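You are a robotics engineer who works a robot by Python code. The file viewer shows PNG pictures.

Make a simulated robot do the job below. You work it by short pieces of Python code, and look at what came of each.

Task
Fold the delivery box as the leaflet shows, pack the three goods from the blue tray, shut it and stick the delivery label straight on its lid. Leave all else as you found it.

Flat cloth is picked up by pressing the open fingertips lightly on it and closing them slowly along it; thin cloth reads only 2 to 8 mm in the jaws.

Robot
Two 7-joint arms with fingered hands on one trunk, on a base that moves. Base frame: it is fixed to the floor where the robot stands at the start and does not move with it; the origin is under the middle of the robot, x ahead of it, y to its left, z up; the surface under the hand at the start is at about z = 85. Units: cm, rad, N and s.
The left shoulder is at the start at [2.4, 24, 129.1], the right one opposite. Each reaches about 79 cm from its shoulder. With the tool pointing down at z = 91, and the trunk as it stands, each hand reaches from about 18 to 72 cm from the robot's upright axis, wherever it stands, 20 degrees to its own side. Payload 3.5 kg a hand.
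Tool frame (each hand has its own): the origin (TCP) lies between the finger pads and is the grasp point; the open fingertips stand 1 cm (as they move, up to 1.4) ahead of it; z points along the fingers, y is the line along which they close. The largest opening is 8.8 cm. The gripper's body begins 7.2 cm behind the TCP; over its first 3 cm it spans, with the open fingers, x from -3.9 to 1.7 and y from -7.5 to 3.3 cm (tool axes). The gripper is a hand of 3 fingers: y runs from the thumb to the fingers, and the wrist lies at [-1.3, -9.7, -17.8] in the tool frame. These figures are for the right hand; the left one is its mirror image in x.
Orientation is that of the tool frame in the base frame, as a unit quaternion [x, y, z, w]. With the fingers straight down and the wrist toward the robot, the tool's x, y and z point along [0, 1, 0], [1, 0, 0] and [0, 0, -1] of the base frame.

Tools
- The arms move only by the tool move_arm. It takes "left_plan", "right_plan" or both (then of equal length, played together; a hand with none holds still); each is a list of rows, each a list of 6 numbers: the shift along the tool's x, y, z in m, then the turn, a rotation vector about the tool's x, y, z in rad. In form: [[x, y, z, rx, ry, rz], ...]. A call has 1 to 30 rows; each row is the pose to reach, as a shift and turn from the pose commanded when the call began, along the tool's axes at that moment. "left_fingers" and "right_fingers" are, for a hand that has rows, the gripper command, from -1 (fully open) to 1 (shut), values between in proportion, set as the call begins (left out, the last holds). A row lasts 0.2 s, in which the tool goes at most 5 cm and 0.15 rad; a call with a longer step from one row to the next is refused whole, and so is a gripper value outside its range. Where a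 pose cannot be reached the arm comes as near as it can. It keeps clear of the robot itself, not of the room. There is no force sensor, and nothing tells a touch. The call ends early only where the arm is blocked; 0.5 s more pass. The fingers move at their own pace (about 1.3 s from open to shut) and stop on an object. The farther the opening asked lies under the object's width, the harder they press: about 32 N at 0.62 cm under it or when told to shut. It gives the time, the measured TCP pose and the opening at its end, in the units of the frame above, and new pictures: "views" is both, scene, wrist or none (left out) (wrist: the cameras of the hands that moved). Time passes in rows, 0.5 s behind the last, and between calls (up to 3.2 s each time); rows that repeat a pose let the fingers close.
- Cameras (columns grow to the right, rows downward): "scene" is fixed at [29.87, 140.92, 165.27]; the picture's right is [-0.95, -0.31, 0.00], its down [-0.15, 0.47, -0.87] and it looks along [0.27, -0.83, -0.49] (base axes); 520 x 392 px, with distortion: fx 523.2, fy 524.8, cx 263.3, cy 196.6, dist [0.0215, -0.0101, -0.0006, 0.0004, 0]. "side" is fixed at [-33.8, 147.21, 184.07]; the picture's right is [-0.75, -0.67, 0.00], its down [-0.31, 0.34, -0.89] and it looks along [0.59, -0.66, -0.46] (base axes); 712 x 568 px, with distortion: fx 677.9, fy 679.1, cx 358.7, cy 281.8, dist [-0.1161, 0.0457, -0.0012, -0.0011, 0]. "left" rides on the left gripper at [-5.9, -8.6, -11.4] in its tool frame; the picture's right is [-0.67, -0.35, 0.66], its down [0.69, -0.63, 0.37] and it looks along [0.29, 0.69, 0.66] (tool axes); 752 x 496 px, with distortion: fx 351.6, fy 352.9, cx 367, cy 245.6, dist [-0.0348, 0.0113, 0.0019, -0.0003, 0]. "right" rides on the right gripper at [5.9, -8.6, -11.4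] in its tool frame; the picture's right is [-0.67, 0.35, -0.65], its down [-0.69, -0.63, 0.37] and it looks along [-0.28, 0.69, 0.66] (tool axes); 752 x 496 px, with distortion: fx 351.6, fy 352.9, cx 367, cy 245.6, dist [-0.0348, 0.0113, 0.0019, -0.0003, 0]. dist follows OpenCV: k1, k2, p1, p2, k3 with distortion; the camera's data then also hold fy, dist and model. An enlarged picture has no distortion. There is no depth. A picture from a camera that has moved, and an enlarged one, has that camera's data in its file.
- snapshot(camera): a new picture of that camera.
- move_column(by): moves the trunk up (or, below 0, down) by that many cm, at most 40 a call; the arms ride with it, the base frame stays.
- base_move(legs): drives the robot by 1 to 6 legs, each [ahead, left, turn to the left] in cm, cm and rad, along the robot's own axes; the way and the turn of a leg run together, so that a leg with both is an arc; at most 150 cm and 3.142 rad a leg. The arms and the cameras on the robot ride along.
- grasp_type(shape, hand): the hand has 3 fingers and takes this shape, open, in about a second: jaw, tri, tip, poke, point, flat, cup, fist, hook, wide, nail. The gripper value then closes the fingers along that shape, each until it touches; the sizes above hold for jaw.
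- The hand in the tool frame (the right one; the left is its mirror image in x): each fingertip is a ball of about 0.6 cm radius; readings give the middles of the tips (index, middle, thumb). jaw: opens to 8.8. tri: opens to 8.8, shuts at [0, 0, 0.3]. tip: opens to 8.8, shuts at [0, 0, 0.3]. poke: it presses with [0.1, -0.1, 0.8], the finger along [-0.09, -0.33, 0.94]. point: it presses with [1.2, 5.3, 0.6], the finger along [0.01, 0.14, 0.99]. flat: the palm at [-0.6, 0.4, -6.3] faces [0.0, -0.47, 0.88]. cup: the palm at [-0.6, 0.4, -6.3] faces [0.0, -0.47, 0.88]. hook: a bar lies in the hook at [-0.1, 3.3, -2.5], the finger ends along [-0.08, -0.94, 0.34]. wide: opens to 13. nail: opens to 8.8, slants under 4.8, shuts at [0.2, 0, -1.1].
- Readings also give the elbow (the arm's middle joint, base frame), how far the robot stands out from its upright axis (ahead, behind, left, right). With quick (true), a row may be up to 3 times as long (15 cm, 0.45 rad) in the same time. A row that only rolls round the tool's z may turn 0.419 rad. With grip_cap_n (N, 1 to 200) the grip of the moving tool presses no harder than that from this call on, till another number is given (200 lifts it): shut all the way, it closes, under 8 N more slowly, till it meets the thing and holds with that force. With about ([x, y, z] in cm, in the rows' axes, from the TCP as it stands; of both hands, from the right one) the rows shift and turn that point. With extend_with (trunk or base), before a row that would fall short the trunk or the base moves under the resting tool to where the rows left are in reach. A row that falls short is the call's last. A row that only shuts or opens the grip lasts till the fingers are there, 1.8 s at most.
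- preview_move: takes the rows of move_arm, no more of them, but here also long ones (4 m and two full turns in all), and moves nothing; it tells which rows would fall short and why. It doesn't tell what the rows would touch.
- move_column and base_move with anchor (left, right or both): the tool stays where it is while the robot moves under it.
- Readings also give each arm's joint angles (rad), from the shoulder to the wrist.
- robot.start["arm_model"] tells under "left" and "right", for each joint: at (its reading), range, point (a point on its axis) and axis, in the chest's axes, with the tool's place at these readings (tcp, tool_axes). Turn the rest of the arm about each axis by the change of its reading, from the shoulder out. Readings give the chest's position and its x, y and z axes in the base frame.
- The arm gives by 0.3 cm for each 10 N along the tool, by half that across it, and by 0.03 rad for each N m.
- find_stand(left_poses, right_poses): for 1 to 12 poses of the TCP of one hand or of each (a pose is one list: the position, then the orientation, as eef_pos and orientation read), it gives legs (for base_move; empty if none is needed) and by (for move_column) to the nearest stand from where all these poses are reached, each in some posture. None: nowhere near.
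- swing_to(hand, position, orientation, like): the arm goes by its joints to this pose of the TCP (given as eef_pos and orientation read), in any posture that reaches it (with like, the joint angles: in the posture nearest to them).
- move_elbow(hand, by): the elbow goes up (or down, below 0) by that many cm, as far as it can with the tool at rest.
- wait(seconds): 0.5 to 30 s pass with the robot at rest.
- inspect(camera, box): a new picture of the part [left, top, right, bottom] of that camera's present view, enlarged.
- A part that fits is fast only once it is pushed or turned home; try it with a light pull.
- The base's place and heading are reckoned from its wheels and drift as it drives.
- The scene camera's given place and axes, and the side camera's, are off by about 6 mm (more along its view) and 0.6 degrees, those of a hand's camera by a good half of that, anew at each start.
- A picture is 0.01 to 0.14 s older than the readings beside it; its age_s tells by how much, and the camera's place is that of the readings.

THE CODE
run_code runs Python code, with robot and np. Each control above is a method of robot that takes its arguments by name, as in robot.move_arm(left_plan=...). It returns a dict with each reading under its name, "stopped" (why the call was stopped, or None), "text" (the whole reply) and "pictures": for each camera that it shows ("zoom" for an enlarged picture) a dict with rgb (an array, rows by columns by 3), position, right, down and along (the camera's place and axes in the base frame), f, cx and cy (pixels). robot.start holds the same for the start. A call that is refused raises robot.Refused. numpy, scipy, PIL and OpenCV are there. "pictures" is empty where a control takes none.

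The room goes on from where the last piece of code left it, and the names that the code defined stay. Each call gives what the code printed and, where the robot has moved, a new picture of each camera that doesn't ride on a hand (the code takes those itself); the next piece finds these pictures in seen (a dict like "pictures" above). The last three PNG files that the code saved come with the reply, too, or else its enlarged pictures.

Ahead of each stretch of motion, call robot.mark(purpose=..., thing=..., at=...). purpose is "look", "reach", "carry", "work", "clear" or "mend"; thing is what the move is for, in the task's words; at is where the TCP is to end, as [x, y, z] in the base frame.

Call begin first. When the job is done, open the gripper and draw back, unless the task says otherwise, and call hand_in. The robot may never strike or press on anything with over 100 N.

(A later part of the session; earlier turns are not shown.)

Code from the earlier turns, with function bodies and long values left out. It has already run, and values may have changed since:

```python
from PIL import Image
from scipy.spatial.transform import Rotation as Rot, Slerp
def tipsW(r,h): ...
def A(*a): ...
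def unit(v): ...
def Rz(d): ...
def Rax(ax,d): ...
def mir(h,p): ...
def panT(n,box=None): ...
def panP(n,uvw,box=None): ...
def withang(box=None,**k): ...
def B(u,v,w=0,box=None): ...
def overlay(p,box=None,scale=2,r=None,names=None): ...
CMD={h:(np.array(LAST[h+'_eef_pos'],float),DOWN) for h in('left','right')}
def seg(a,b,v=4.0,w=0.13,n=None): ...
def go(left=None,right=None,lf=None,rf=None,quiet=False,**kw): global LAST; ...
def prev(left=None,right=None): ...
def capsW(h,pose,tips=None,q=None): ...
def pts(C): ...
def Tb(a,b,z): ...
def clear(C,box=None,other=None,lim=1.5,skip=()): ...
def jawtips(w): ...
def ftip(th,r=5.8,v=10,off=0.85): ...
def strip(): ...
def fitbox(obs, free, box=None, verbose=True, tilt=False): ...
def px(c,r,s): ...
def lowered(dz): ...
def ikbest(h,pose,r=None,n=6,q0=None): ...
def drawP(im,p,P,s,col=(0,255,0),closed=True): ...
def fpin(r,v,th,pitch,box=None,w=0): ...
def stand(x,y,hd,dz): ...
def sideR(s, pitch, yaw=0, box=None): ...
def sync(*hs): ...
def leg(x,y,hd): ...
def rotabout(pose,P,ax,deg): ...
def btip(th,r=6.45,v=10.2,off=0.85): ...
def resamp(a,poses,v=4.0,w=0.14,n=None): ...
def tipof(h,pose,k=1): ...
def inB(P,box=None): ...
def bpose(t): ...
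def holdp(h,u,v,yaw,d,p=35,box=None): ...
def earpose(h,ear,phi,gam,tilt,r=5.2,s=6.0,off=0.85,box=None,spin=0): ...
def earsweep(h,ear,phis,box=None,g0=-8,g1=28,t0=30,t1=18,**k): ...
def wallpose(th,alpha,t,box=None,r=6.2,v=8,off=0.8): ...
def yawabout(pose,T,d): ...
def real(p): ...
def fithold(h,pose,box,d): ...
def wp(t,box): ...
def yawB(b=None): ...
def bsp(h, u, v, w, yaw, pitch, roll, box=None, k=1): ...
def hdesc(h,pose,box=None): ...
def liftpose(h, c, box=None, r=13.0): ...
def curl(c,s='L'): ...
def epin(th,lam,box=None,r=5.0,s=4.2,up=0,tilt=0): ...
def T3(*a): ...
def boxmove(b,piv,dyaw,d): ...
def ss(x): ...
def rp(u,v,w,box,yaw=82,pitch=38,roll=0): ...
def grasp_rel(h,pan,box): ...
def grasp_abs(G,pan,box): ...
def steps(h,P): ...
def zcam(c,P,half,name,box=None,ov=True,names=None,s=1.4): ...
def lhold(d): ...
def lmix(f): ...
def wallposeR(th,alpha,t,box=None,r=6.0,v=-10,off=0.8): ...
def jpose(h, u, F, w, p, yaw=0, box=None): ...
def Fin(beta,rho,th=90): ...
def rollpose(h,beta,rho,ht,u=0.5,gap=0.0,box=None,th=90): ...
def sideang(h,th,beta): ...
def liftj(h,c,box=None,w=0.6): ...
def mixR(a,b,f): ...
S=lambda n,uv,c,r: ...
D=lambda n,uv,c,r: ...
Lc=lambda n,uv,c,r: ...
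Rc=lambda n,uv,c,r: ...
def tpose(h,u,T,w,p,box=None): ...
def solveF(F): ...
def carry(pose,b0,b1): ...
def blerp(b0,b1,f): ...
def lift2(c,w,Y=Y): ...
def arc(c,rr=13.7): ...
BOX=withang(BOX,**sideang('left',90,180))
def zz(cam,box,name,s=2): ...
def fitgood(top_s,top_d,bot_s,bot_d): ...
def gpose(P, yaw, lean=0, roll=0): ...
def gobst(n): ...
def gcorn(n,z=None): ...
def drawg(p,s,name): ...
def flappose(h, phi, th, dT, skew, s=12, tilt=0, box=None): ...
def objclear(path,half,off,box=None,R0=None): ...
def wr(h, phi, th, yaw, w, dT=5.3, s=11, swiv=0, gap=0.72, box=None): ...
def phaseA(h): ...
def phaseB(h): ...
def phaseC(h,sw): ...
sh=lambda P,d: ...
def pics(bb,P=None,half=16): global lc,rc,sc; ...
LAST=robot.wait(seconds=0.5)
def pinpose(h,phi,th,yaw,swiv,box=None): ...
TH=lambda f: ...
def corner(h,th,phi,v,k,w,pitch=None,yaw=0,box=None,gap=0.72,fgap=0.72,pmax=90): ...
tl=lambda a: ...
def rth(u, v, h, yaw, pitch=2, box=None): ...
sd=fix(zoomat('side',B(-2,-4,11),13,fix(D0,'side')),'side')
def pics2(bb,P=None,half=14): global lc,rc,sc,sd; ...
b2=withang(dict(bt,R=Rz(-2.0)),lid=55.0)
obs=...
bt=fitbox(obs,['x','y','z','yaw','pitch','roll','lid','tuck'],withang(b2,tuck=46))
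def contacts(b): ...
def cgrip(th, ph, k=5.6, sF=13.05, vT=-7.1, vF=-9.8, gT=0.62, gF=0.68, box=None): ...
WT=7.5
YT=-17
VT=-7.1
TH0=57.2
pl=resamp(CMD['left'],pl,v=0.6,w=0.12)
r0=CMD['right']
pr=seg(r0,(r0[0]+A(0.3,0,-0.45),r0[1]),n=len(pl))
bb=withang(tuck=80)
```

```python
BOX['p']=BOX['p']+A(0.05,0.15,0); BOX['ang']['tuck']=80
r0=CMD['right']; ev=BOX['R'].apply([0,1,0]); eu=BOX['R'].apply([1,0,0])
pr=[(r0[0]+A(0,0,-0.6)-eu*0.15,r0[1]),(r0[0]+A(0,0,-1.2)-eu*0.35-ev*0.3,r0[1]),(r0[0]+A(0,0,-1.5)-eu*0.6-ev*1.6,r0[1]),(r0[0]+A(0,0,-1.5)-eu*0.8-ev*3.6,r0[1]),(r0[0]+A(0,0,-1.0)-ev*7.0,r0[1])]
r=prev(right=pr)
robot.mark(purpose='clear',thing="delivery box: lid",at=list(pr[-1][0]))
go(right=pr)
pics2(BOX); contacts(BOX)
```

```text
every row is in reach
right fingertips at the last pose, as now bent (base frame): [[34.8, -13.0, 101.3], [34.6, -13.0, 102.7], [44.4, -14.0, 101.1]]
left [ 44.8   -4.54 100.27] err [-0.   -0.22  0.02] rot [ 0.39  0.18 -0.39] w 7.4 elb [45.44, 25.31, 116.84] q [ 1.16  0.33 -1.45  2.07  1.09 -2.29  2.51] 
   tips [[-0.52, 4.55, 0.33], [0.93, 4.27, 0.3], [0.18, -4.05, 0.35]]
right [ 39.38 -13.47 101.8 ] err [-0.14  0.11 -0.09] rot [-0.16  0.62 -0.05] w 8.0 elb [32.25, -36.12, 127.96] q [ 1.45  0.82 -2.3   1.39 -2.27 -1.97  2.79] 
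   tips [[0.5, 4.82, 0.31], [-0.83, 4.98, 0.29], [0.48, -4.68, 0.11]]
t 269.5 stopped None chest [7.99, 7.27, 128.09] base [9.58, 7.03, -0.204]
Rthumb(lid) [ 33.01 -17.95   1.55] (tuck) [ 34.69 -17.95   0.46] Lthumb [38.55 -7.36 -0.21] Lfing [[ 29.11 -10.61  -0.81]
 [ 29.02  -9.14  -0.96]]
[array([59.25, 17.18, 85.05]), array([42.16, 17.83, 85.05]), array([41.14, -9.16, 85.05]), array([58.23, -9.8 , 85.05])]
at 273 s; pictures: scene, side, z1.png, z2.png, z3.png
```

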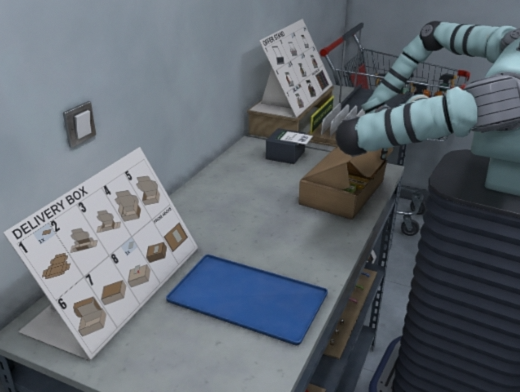

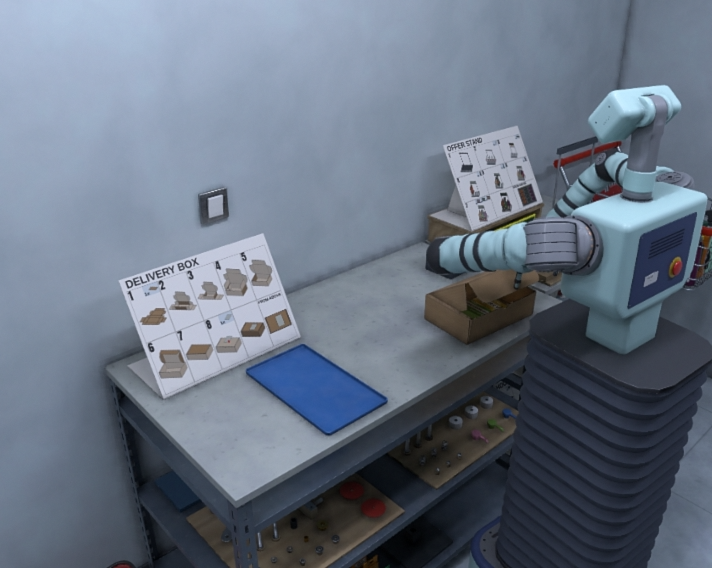

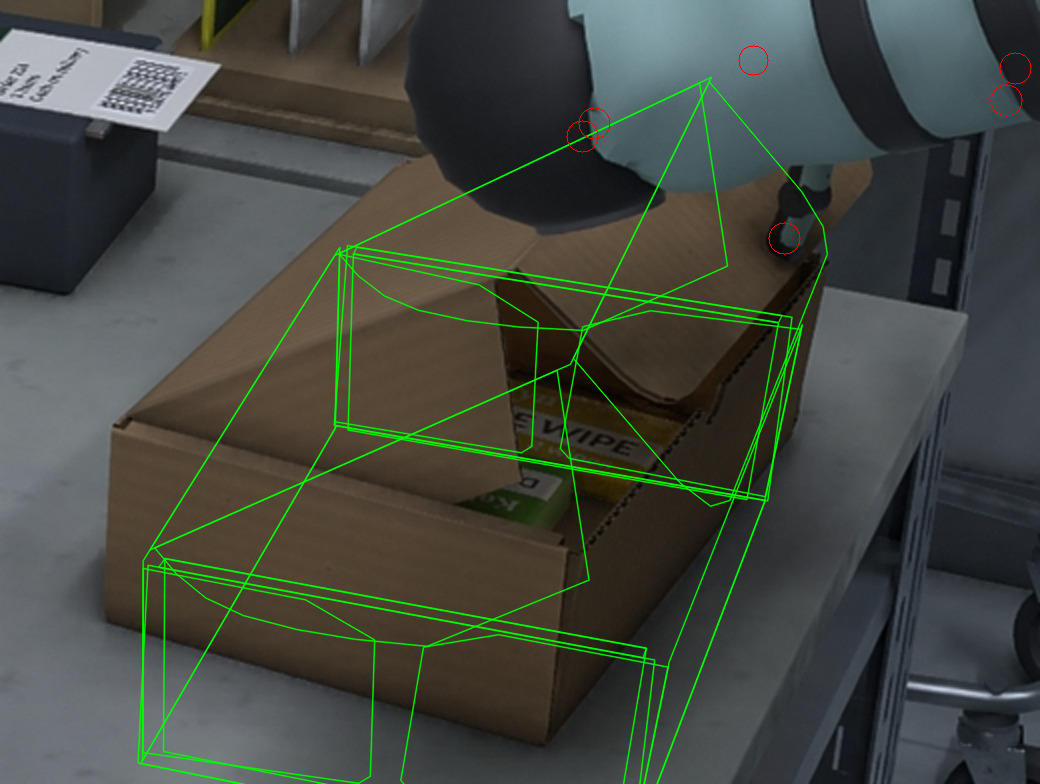

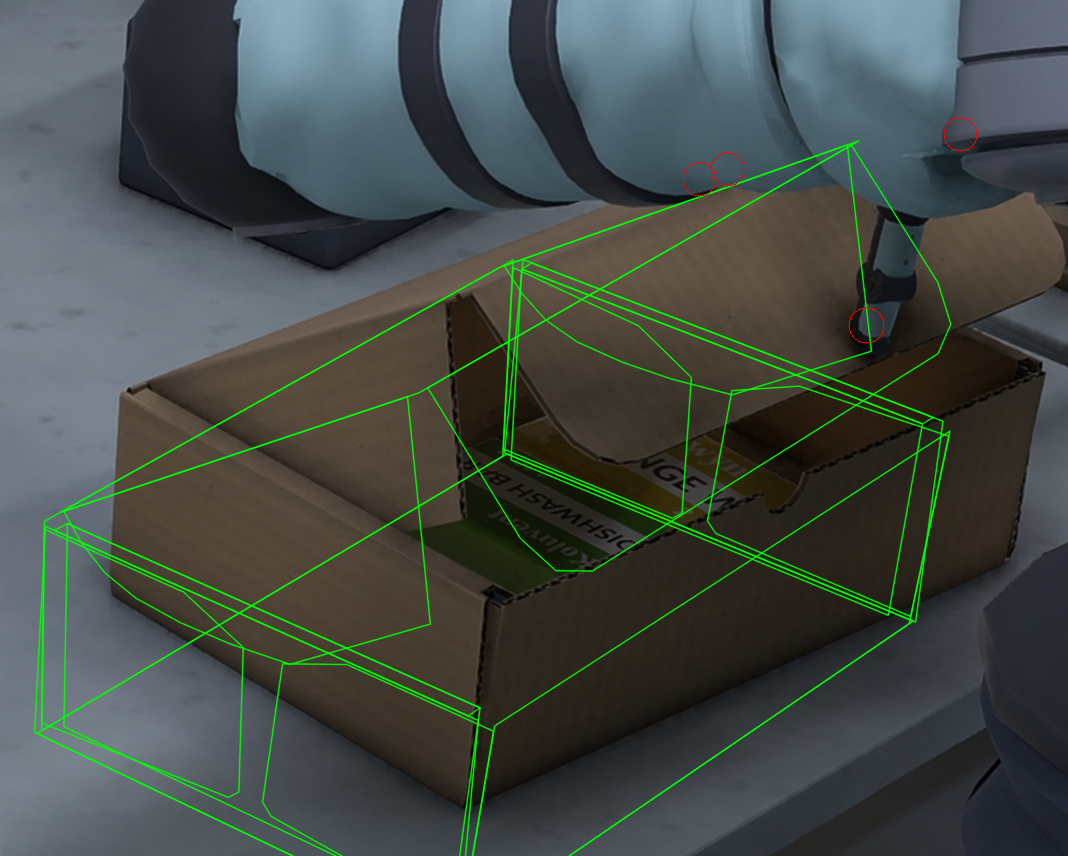

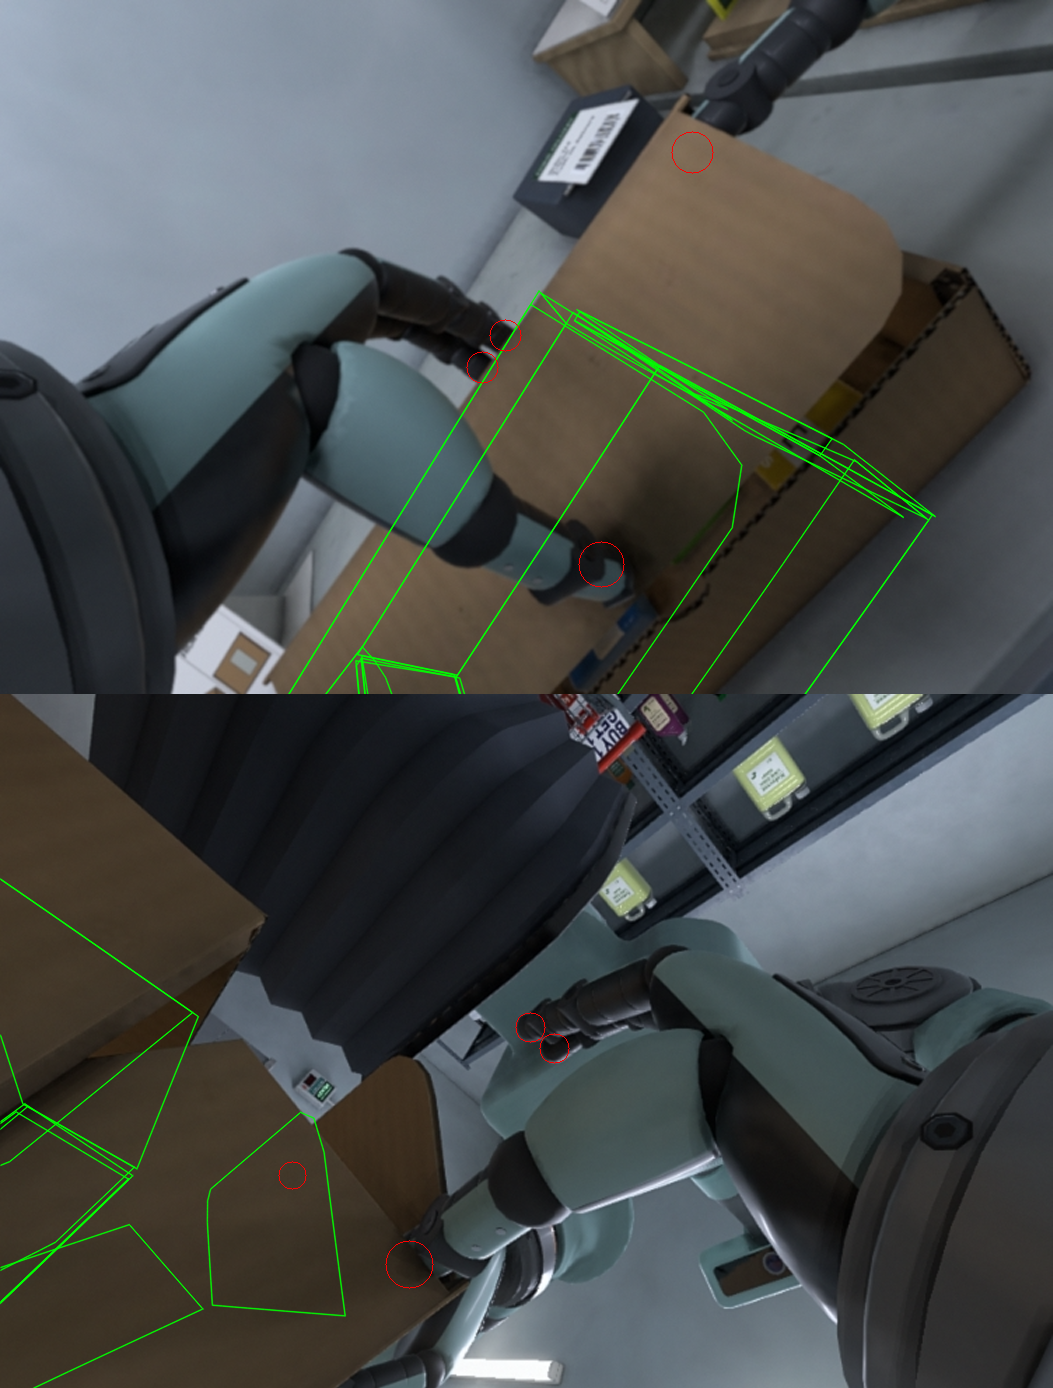

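```python
obs=[S('lid',(33.2,12.45),513,270),S('flL',(30,19.4),523,483),S('outL',(8.65,21.45),113,428),S('floor',(8.55,13.5),106,620),S('floor',(-8.55,13.5),545,744),S('outL',(-8.65,21.45),566,548),S('front',(-16.4,-13.25),828,262),S('floor',(-8.55,-13.5),795,437),S('tuck',(40.6,10),695,392),
 D('outL',(8.65,21.45),122,395),D('floor',(8.55,13.5),112,594),D('lid',(33.2,12.45),463,296),D('flL',(30,19.4),463,520),D('front',(-16.4,-13.25),1043,373),D('floor',(-8.55,-13.5),1008,561),D('tuck',(40.6,10),655,456),D('front',(-16.4,13.25),501,604),D('floor',(-8.55,13.5),466,806)]
b0=dict(BOX,p=A(52,-3,85.05),R=Rz(-12))
bt=fitbox(obs,['x','y','z','yaw','pitch','roll','lid','tuck'],b0); contacts(bt)
Image.fromarray(overlay(sd,bt,1.5,LAST,None)).save('z1.png')
p=zcam('left',panP('lid',[33.2,-12,1.5],bt),5,'z2.png',box=bt,ov=False); p=zcam('right',panP('lid',[33.2,-12,1.5],bt),5,'z3.png',box=bt,ov=False)
```

```text
p [51.85 -3.67 84.95] ypr [-11.03  -0.1    0.35] {'front': np.float64(86.0), 'back': 87.5, 'beL': 92, 'lid': np.float64(59.5), 'beR': np.float64(93.8), 'tuck': np.float64(64.4), 'feL': np.float64(90.6), 'feR': np.float64(94.8), 'outL': 90, 'topL': 90.0, 'inL': 90.0, 'outR': 90, 'topR': 90.0, 'inR': 90.0, 'flL': 87, 'flR': 89} 
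res [-0.11  0.11 -0.24 -0.02  0.15 -0.01  0.15 -0.03  0.07 -0.03  0.19 -0.03 -0.03  0.06 -0.15 -0.07  0.18 -0.07  0.16 -0.11  0.12 -0.03 -0.12  0.03 -0.24 -0.01
 -0.02  0.08 -0.09  0.05 -0.26  0.06  0.17  0.    0.06 -0.01]
Rthumb(lid) [ 33.35 -11.25   0.86] (tuck) [ 34.04 -11.25   0.24] Lthumb [39.34 -1.3  -0.31] Lfing [[30.32 -3.3  -0.65]
 [30.42 -1.83 -0.66]]
[array([62.82,  7.94, 85.05]), array([46.04, 11.21, 85.02]), array([ 40.87, -15.29,  84.85]), array([ 57.66, -18.56,  84.88])]
at 277 s; pictures: z1.png, z2.png, z3.png
```

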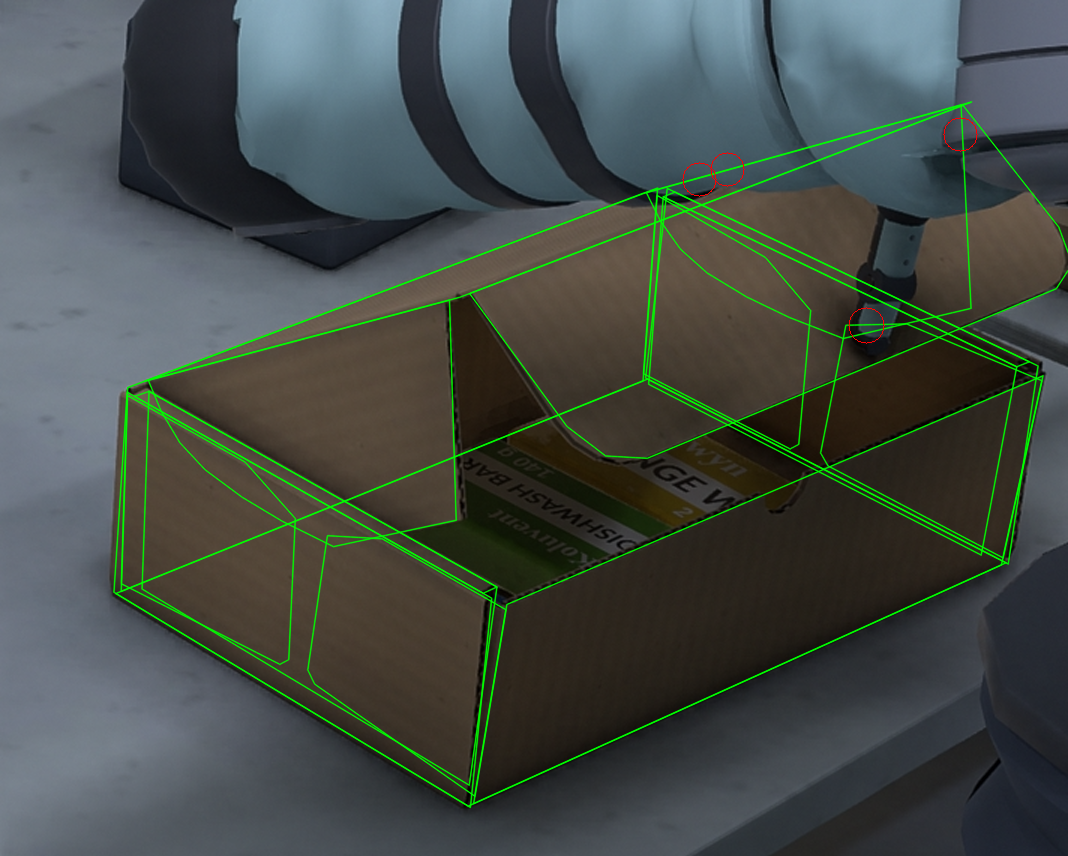

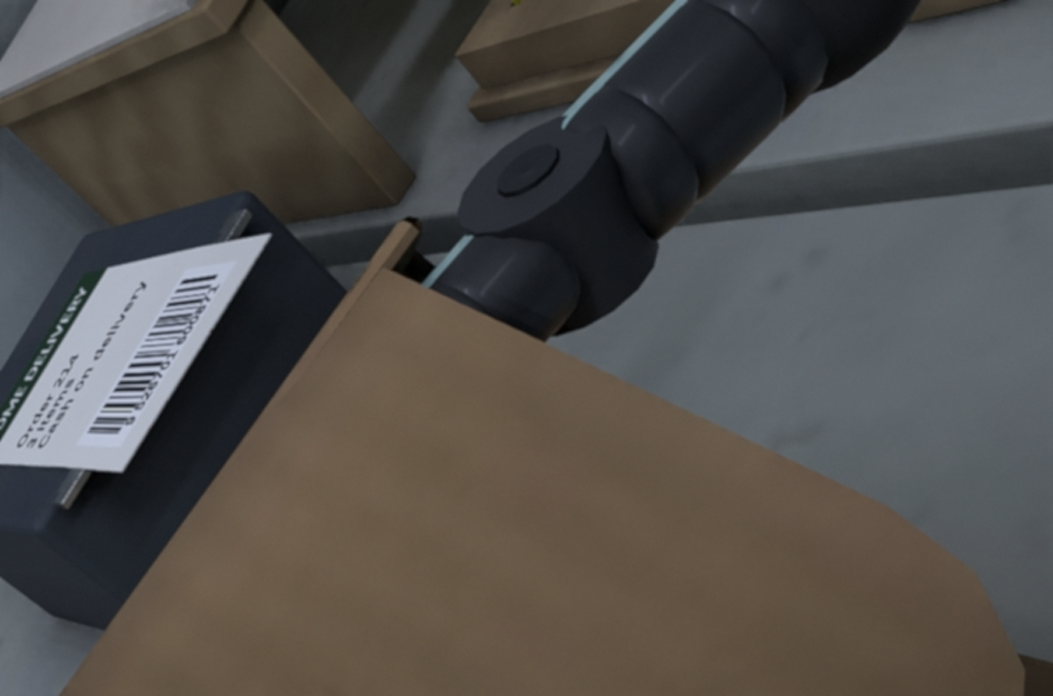

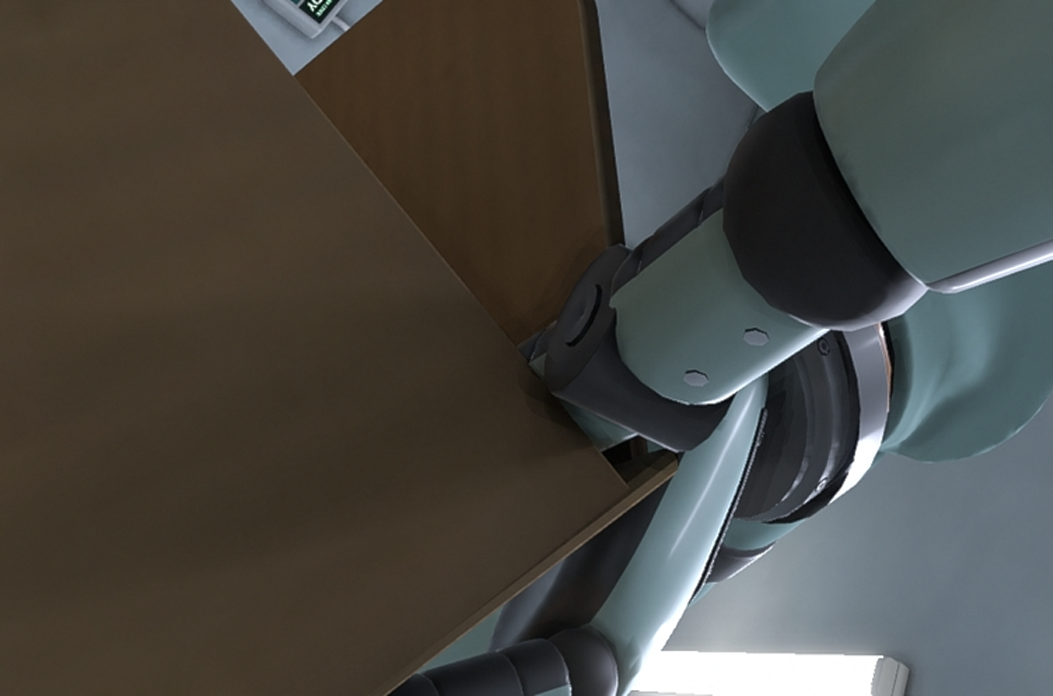

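```python
BOX.update(dict(p=np.r_[bt['p'][:2],85.05],R=Rz(-11.03),ang=dict(bt['ang'],lid=59.8,tuck=66)))
ev=BOX['R'].apply([0,1,0]); eu=BOX['R'].apply([1,0,0]); HP=panP('lid',[16.5,0,0])
def rab(pose,P,ax,deg): r=Rax(ax,deg); return P+r.apply(pose[0]-P),r*pose[1]
p0=CMD['left']; T=p0[0]+p0[1].apply(LAST['left_fingertips'][2])
a=rab(p0,T,ev,-6); print('fingers rise',(a[0]+a[1].apply(LAST['left_fingertips'][0]))-(p0[0]+p0[1].apply(LAST['left_fingertips'][0])))
pl=[rab(p0,T,ev,-3),a]+[rab(a,HP,ev,k) for k in(1,2,3,4)]; print(pl[-1][0]-a[0])
_,RL=panT('lid'); dn=RL.apply([np.cos(np.radians(90)),0,1]); print('wedge axis',BOX['R'].inv().apply(dn))
r0=CMD['right']; pr=[r0,(r0[0]+dn*0.4,r0[1]),(r0[0]+dn*1.0,r0[1]),(r0[0]+dn*1.6,r0[1]),(r0[0]+dn*2.1,r0[1]),(r0[0]+dn*2.5,r0[1])]
r=prev(left=pl,right=pr)
robot.mark(purpose='mend',thing="delivery box: free the right thumb from the lid's corner",at=list(pr[-1][0]))
go(left=pl,right=pr)
bb=withang(lid=56); pics2(bb); contacts(bb)
```

```text
fingers rise [-0.24  0.05  0.84]
[ 0.56 -0.11  1.09]
wedge axis [-0.54 -0.   -0.84]
every row is in reach
left fingertips at the last pose, as now bent (base frame): [[49.0, -6.3, 102.5], [49.5, -5.0, 102.6], [41.3, -2.9, 100.3]]
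right fingertips at the last pose, as now bent (base frame): [[33.5, -12.8, 99.2], [33.3, -12.7, 100.6], [42.9, -13.7, 99.3]]
left [ 45.29  -4.47 101.74] err [ 0.08 -0.07  0.02] rot [ 0.5  -0.06 -0.46] w 7.42 elb [45.89, 25.82, 116.89] q [ 1.17  0.34 -1.43  2.09  1.09 -2.33  2.51] 
   tips [[-0.49, 4.24, 0.31], [0.93, 4.27, 0.3], [0.0, -4.47, 0.21]]
right [ 38.33 -13.33  99.93] err [ 0.13 -0.01  0.14] rot [-0.34  0.22 -0.34] w 8.17 elb [32.27, -35.97, 126.5] q [ 1.41  0.8  -2.31  1.38 -2.29 -1.94  2.73] 
   tips [[0.5, 4.82, 0.31], [-0.83, 4.98, 0.29], [-0.13, -4.99, 0.09]]
t 280.9 stopped None chest [7.94, 7.32, 128.09] base [9.58, 7.03, -0.204]
Rthumb(lid) [ 33.05 -11.4    3.48] (tuck) [ 36.31 -11.4    1.55] Lthumb [39.64 -1.33 -0.7 ] Lfing [[31.11 -3.17 -1.04]
 [31.01 -1.77 -1.28]]
[array([62.82,  7.94, 85.05]), array([46.04, 11.21, 85.05]), array([ 40.87, -15.29,  85.05]), array([ 57.66, -18.56,  85.05])]
at 284 s; pictures: scene, side, z1.png, z2.png, z3.png
```

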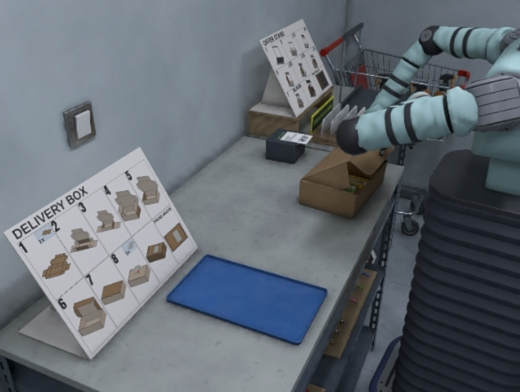

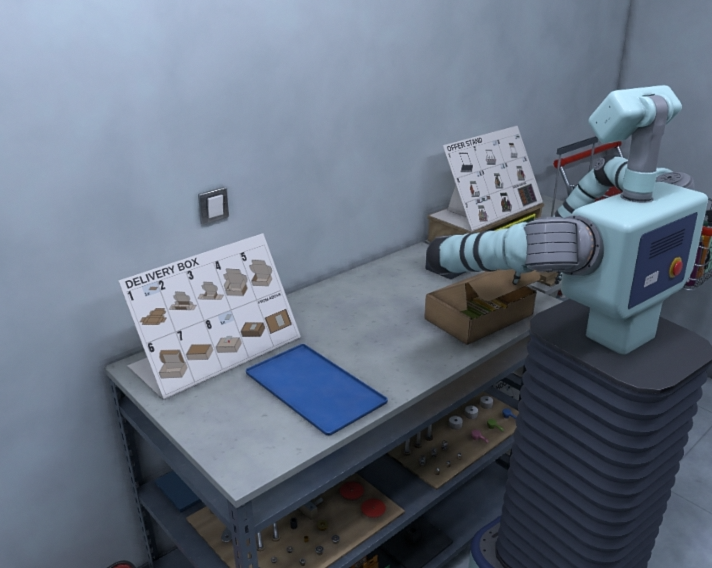

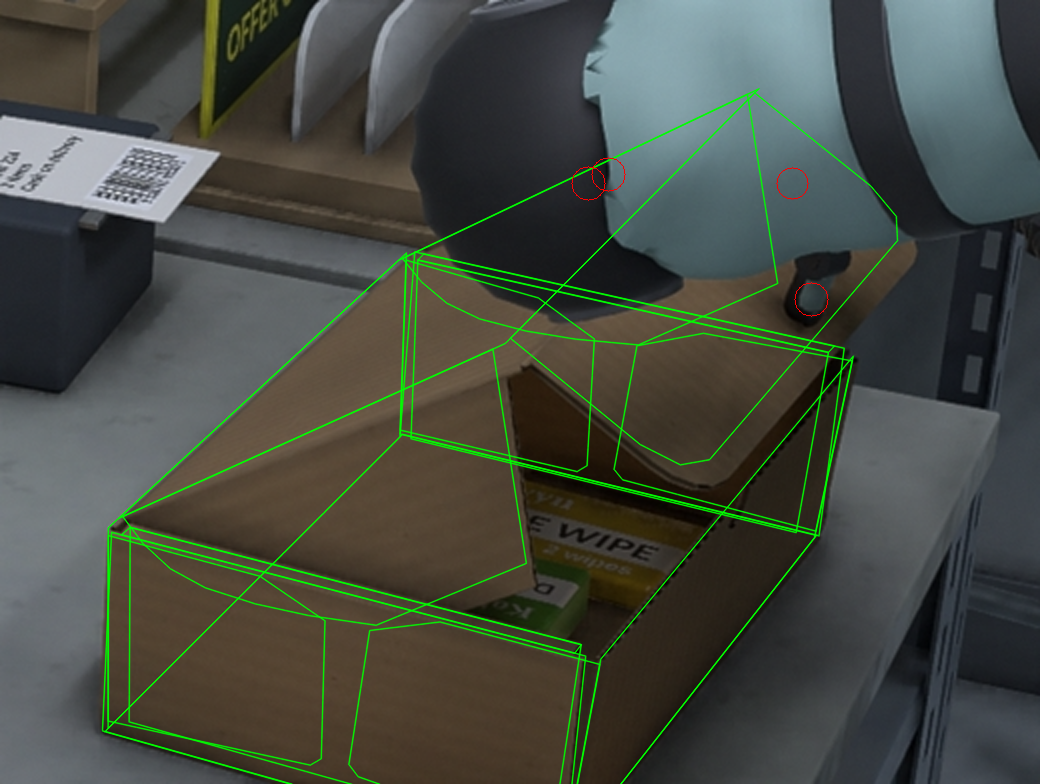

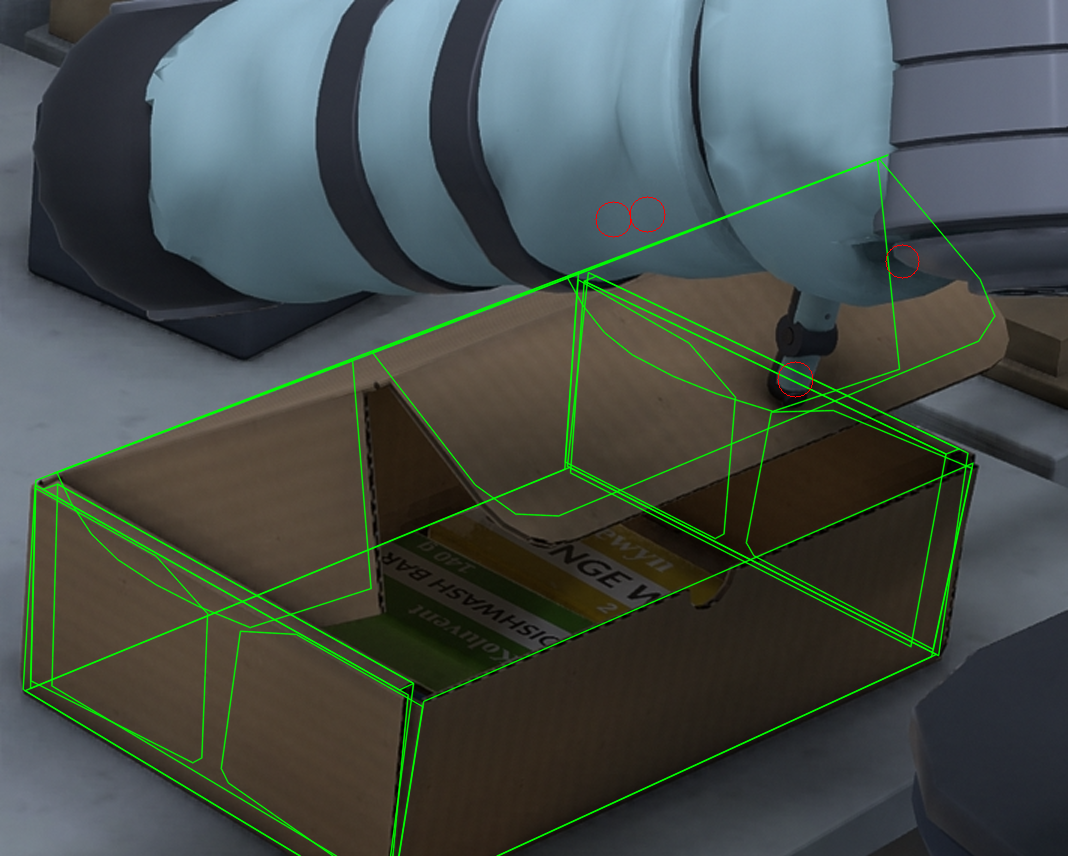

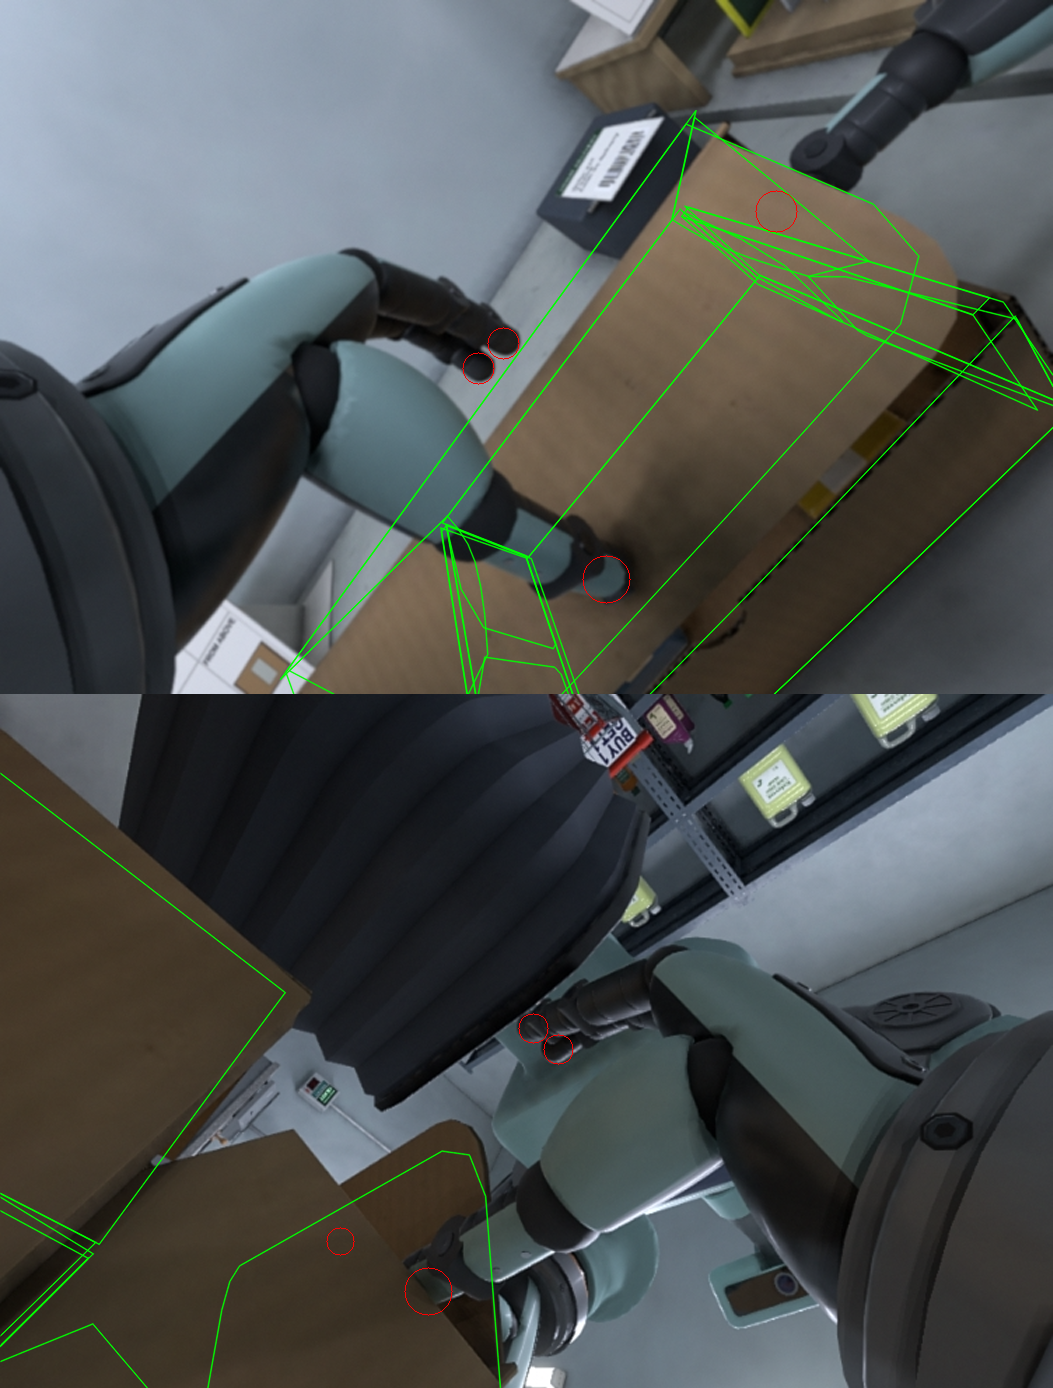

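```python
obs=[S('lid',(33.2,12.45),524,367),S('flL',(30,19.4),536,586),S('outL',(8.65,21.45),109,530),S('floor',(8.55,13.5),104,731),S('front',(-16.4,-13.25),856,358),S('tuck',(40.6,10),735,478),S('tuck',(38.6,12),662,468),
 D('outL',(8.65,21.45),33,487),D('floor',(8.55,13.5),23,688),D('lid',(33.2,12.45),379,385),D('flL',(30,19.4),381,611),D('front',(-16.4,-13.25),976,464),D('floor',(-8.55,-13.5),944,653),D('tuck',(40.6,10),580,536),D('front',(-16.4,13.25),420,700)]
bt=fitbox(obs,['x','y','yaw','lid','tuck'],withang(lid=60,tuck=60)); contacts(bt); BOX.update(bt)
Image.fromarray(overlay(sd,bt,1.5,LAST,None)).save('z1.png')
p=zcam('left',panP('lid',[33.2,-12,2.5],bt),5,'z2.png',box=bt,ov=True); p=zcam('right',panP('lid',[33.2,-12,2.5],bt),5,'z3.png',box=bt,ov=True)
```

```text
p [51.75 -3.72 85.05] ypr [-11.05   0.     0.  ] {'front': np.float64(86.0), 'back': 87.5, 'beL': 92, 'lid': np.float64(59.4), 'beR': np.float64(93.8), 'tuck': np.float64(59.5), 'feL': np.float64(90.6), 'feR': np.float64(94.8), 'outL': 90, 'topL': 90.0, 'inL': 90.0, 'outR': 90, 'topR': 90.0, 'inR': 90.0, 'flL': 87, 'flR': 89} 
res [-0.06  0.07 -0.2   0.04  0.18  0.05  0.12 -0.01 -0.01 -0.09 -0.07 -0.05 -0.01 -0.13  0.17 -0.07  0.16  0.09 -0.08  0.04 -0.21  0.1  -0.01 -0.03 -0.17  0.05
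 -0.05  0.06  0.21  0.04]
Rthumb(lid) [ 33.15 -11.33   2.45] (tuck) [ 35.29 -11.33   1.29] Lthumb [38.74 -1.27 -0.78] Lfing [[30.95 -3.1  -1.94]
 [30.84 -1.7  -2.18]]
[array([62.73,  7.89, 85.05]), array([45.95, 11.16, 85.05]), array([ 40.77, -15.34,  85.05]), array([ 57.56, -18.61,  85.05])]
at 288 s; pictures: z1.png, z2.png, z3.png
```

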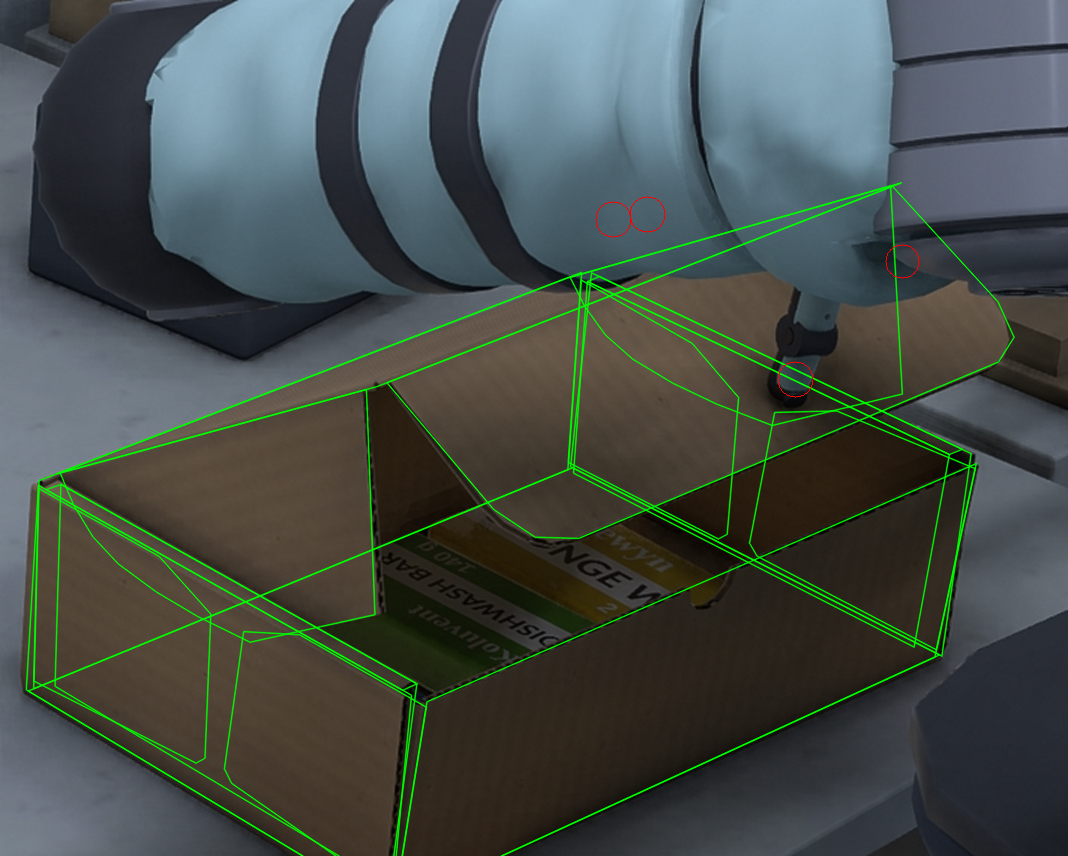

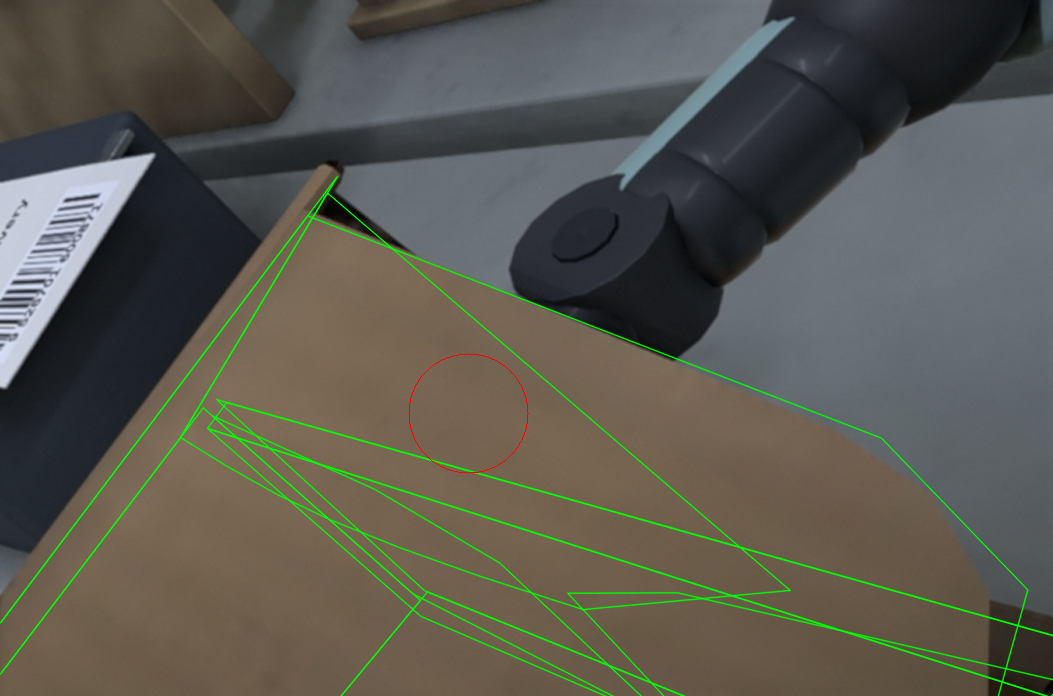

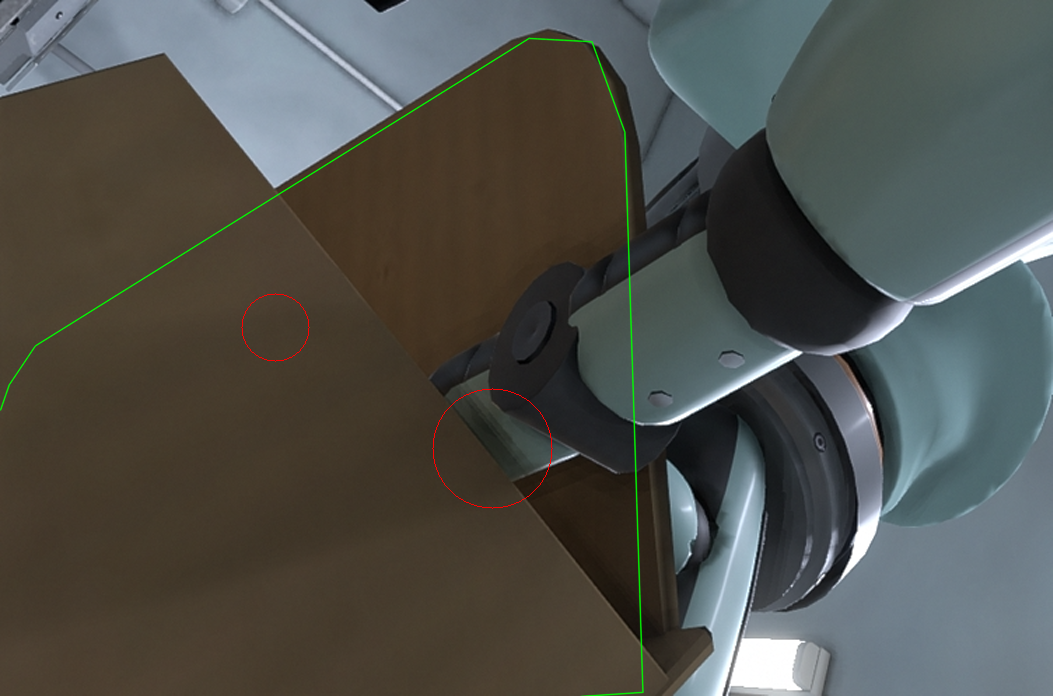

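```python
ev=BOX['R'].apply([0,1,0]); eu=BOX['R'].apply([1,0,0]); TH0=59.4
r0=CMD['right']; pr=[(r0[0]+dn*0.6-ev*0.3,r0[1]),(r0[0]+dn*0.9-ev*1.6-eu*0.15,r0[1]),(r0[0]+dn*0.9-ev*3.6-eu*0.3,r0[1]),(r0[0]+dn*0.5-ev*6,r0[1])]
WT=7.5; YT=-8; VT=-1.3
g,b=corner('left',TH0,60,VT,5.55,WT,None,YT,gap=0.72,fgap=0.85,pmax=130); print(b['pitch'],g[0],CMD['left'][0],np.degrees((g[1]*CMD['left'][1].inv()).as_rotvec()))
pl=seg(CMD['left'],g,n=4)
robot.mark(purpose='clear',thing="delivery box: lid",at=list(pr[-1][0]))
go(left=pl,right=pr)
pics2(BOX); contacts(BOX)
```

```text
84.0 [ 45.41  -4.43 100.94] [ 45.21  -4.4  101.72] [-0.25 10.07 -0.03]
left [ 45.26  -4.43 100.86] err [-0.15 -0.   -0.08] rot [ 0.37  0.1  -0.5 ] w 7.45 elb [45.73, 26.95, 117.43] q [ 1.17  0.38 -1.36  2.06  1.16 -2.15  2.38] 
   tips [[-0.49, 4.24, 0.31], [0.93, 4.27, 0.3], [0.03, -4.28, 0.26]]
right [ 36.82 -19.25  99.26] err [ 0.04 -0.09 -0.1 ] rot [-0.34  0.22 -0.34] w 8.16 elb [30.38, -37.98, 126.16] q [ 1.36  0.88 -2.34  1.3  -2.27 -2.12  2.78] 
   tips [[0.5, 4.82, 0.31], [-0.83, 4.98, 0.29], [0.07, -4.99, 0.07]]
t 290.2 stopped None chest [7.95, 7.3, 128.09] base [9.58, 7.03, -0.204]
Rthumb(lid) [ 32.96 -17.46   3.37] (tuck) [ 35.98 -17.46   1.91] Lthumb [38.84 -1.27 -0.62] Lfing [[30.07 -3.05 -0.66]
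 [29.89 -1.65 -0.83]]
[array([62.73,  7.89, 85.05]), array([45.95, 11.16, 85.05]), array([ 40.77, -15.34,  85.05]), array([ 57.56, -18.61,  85.05])]
at 294 s; pictures: scene, side, z1.png, z2.png, z3.png
```

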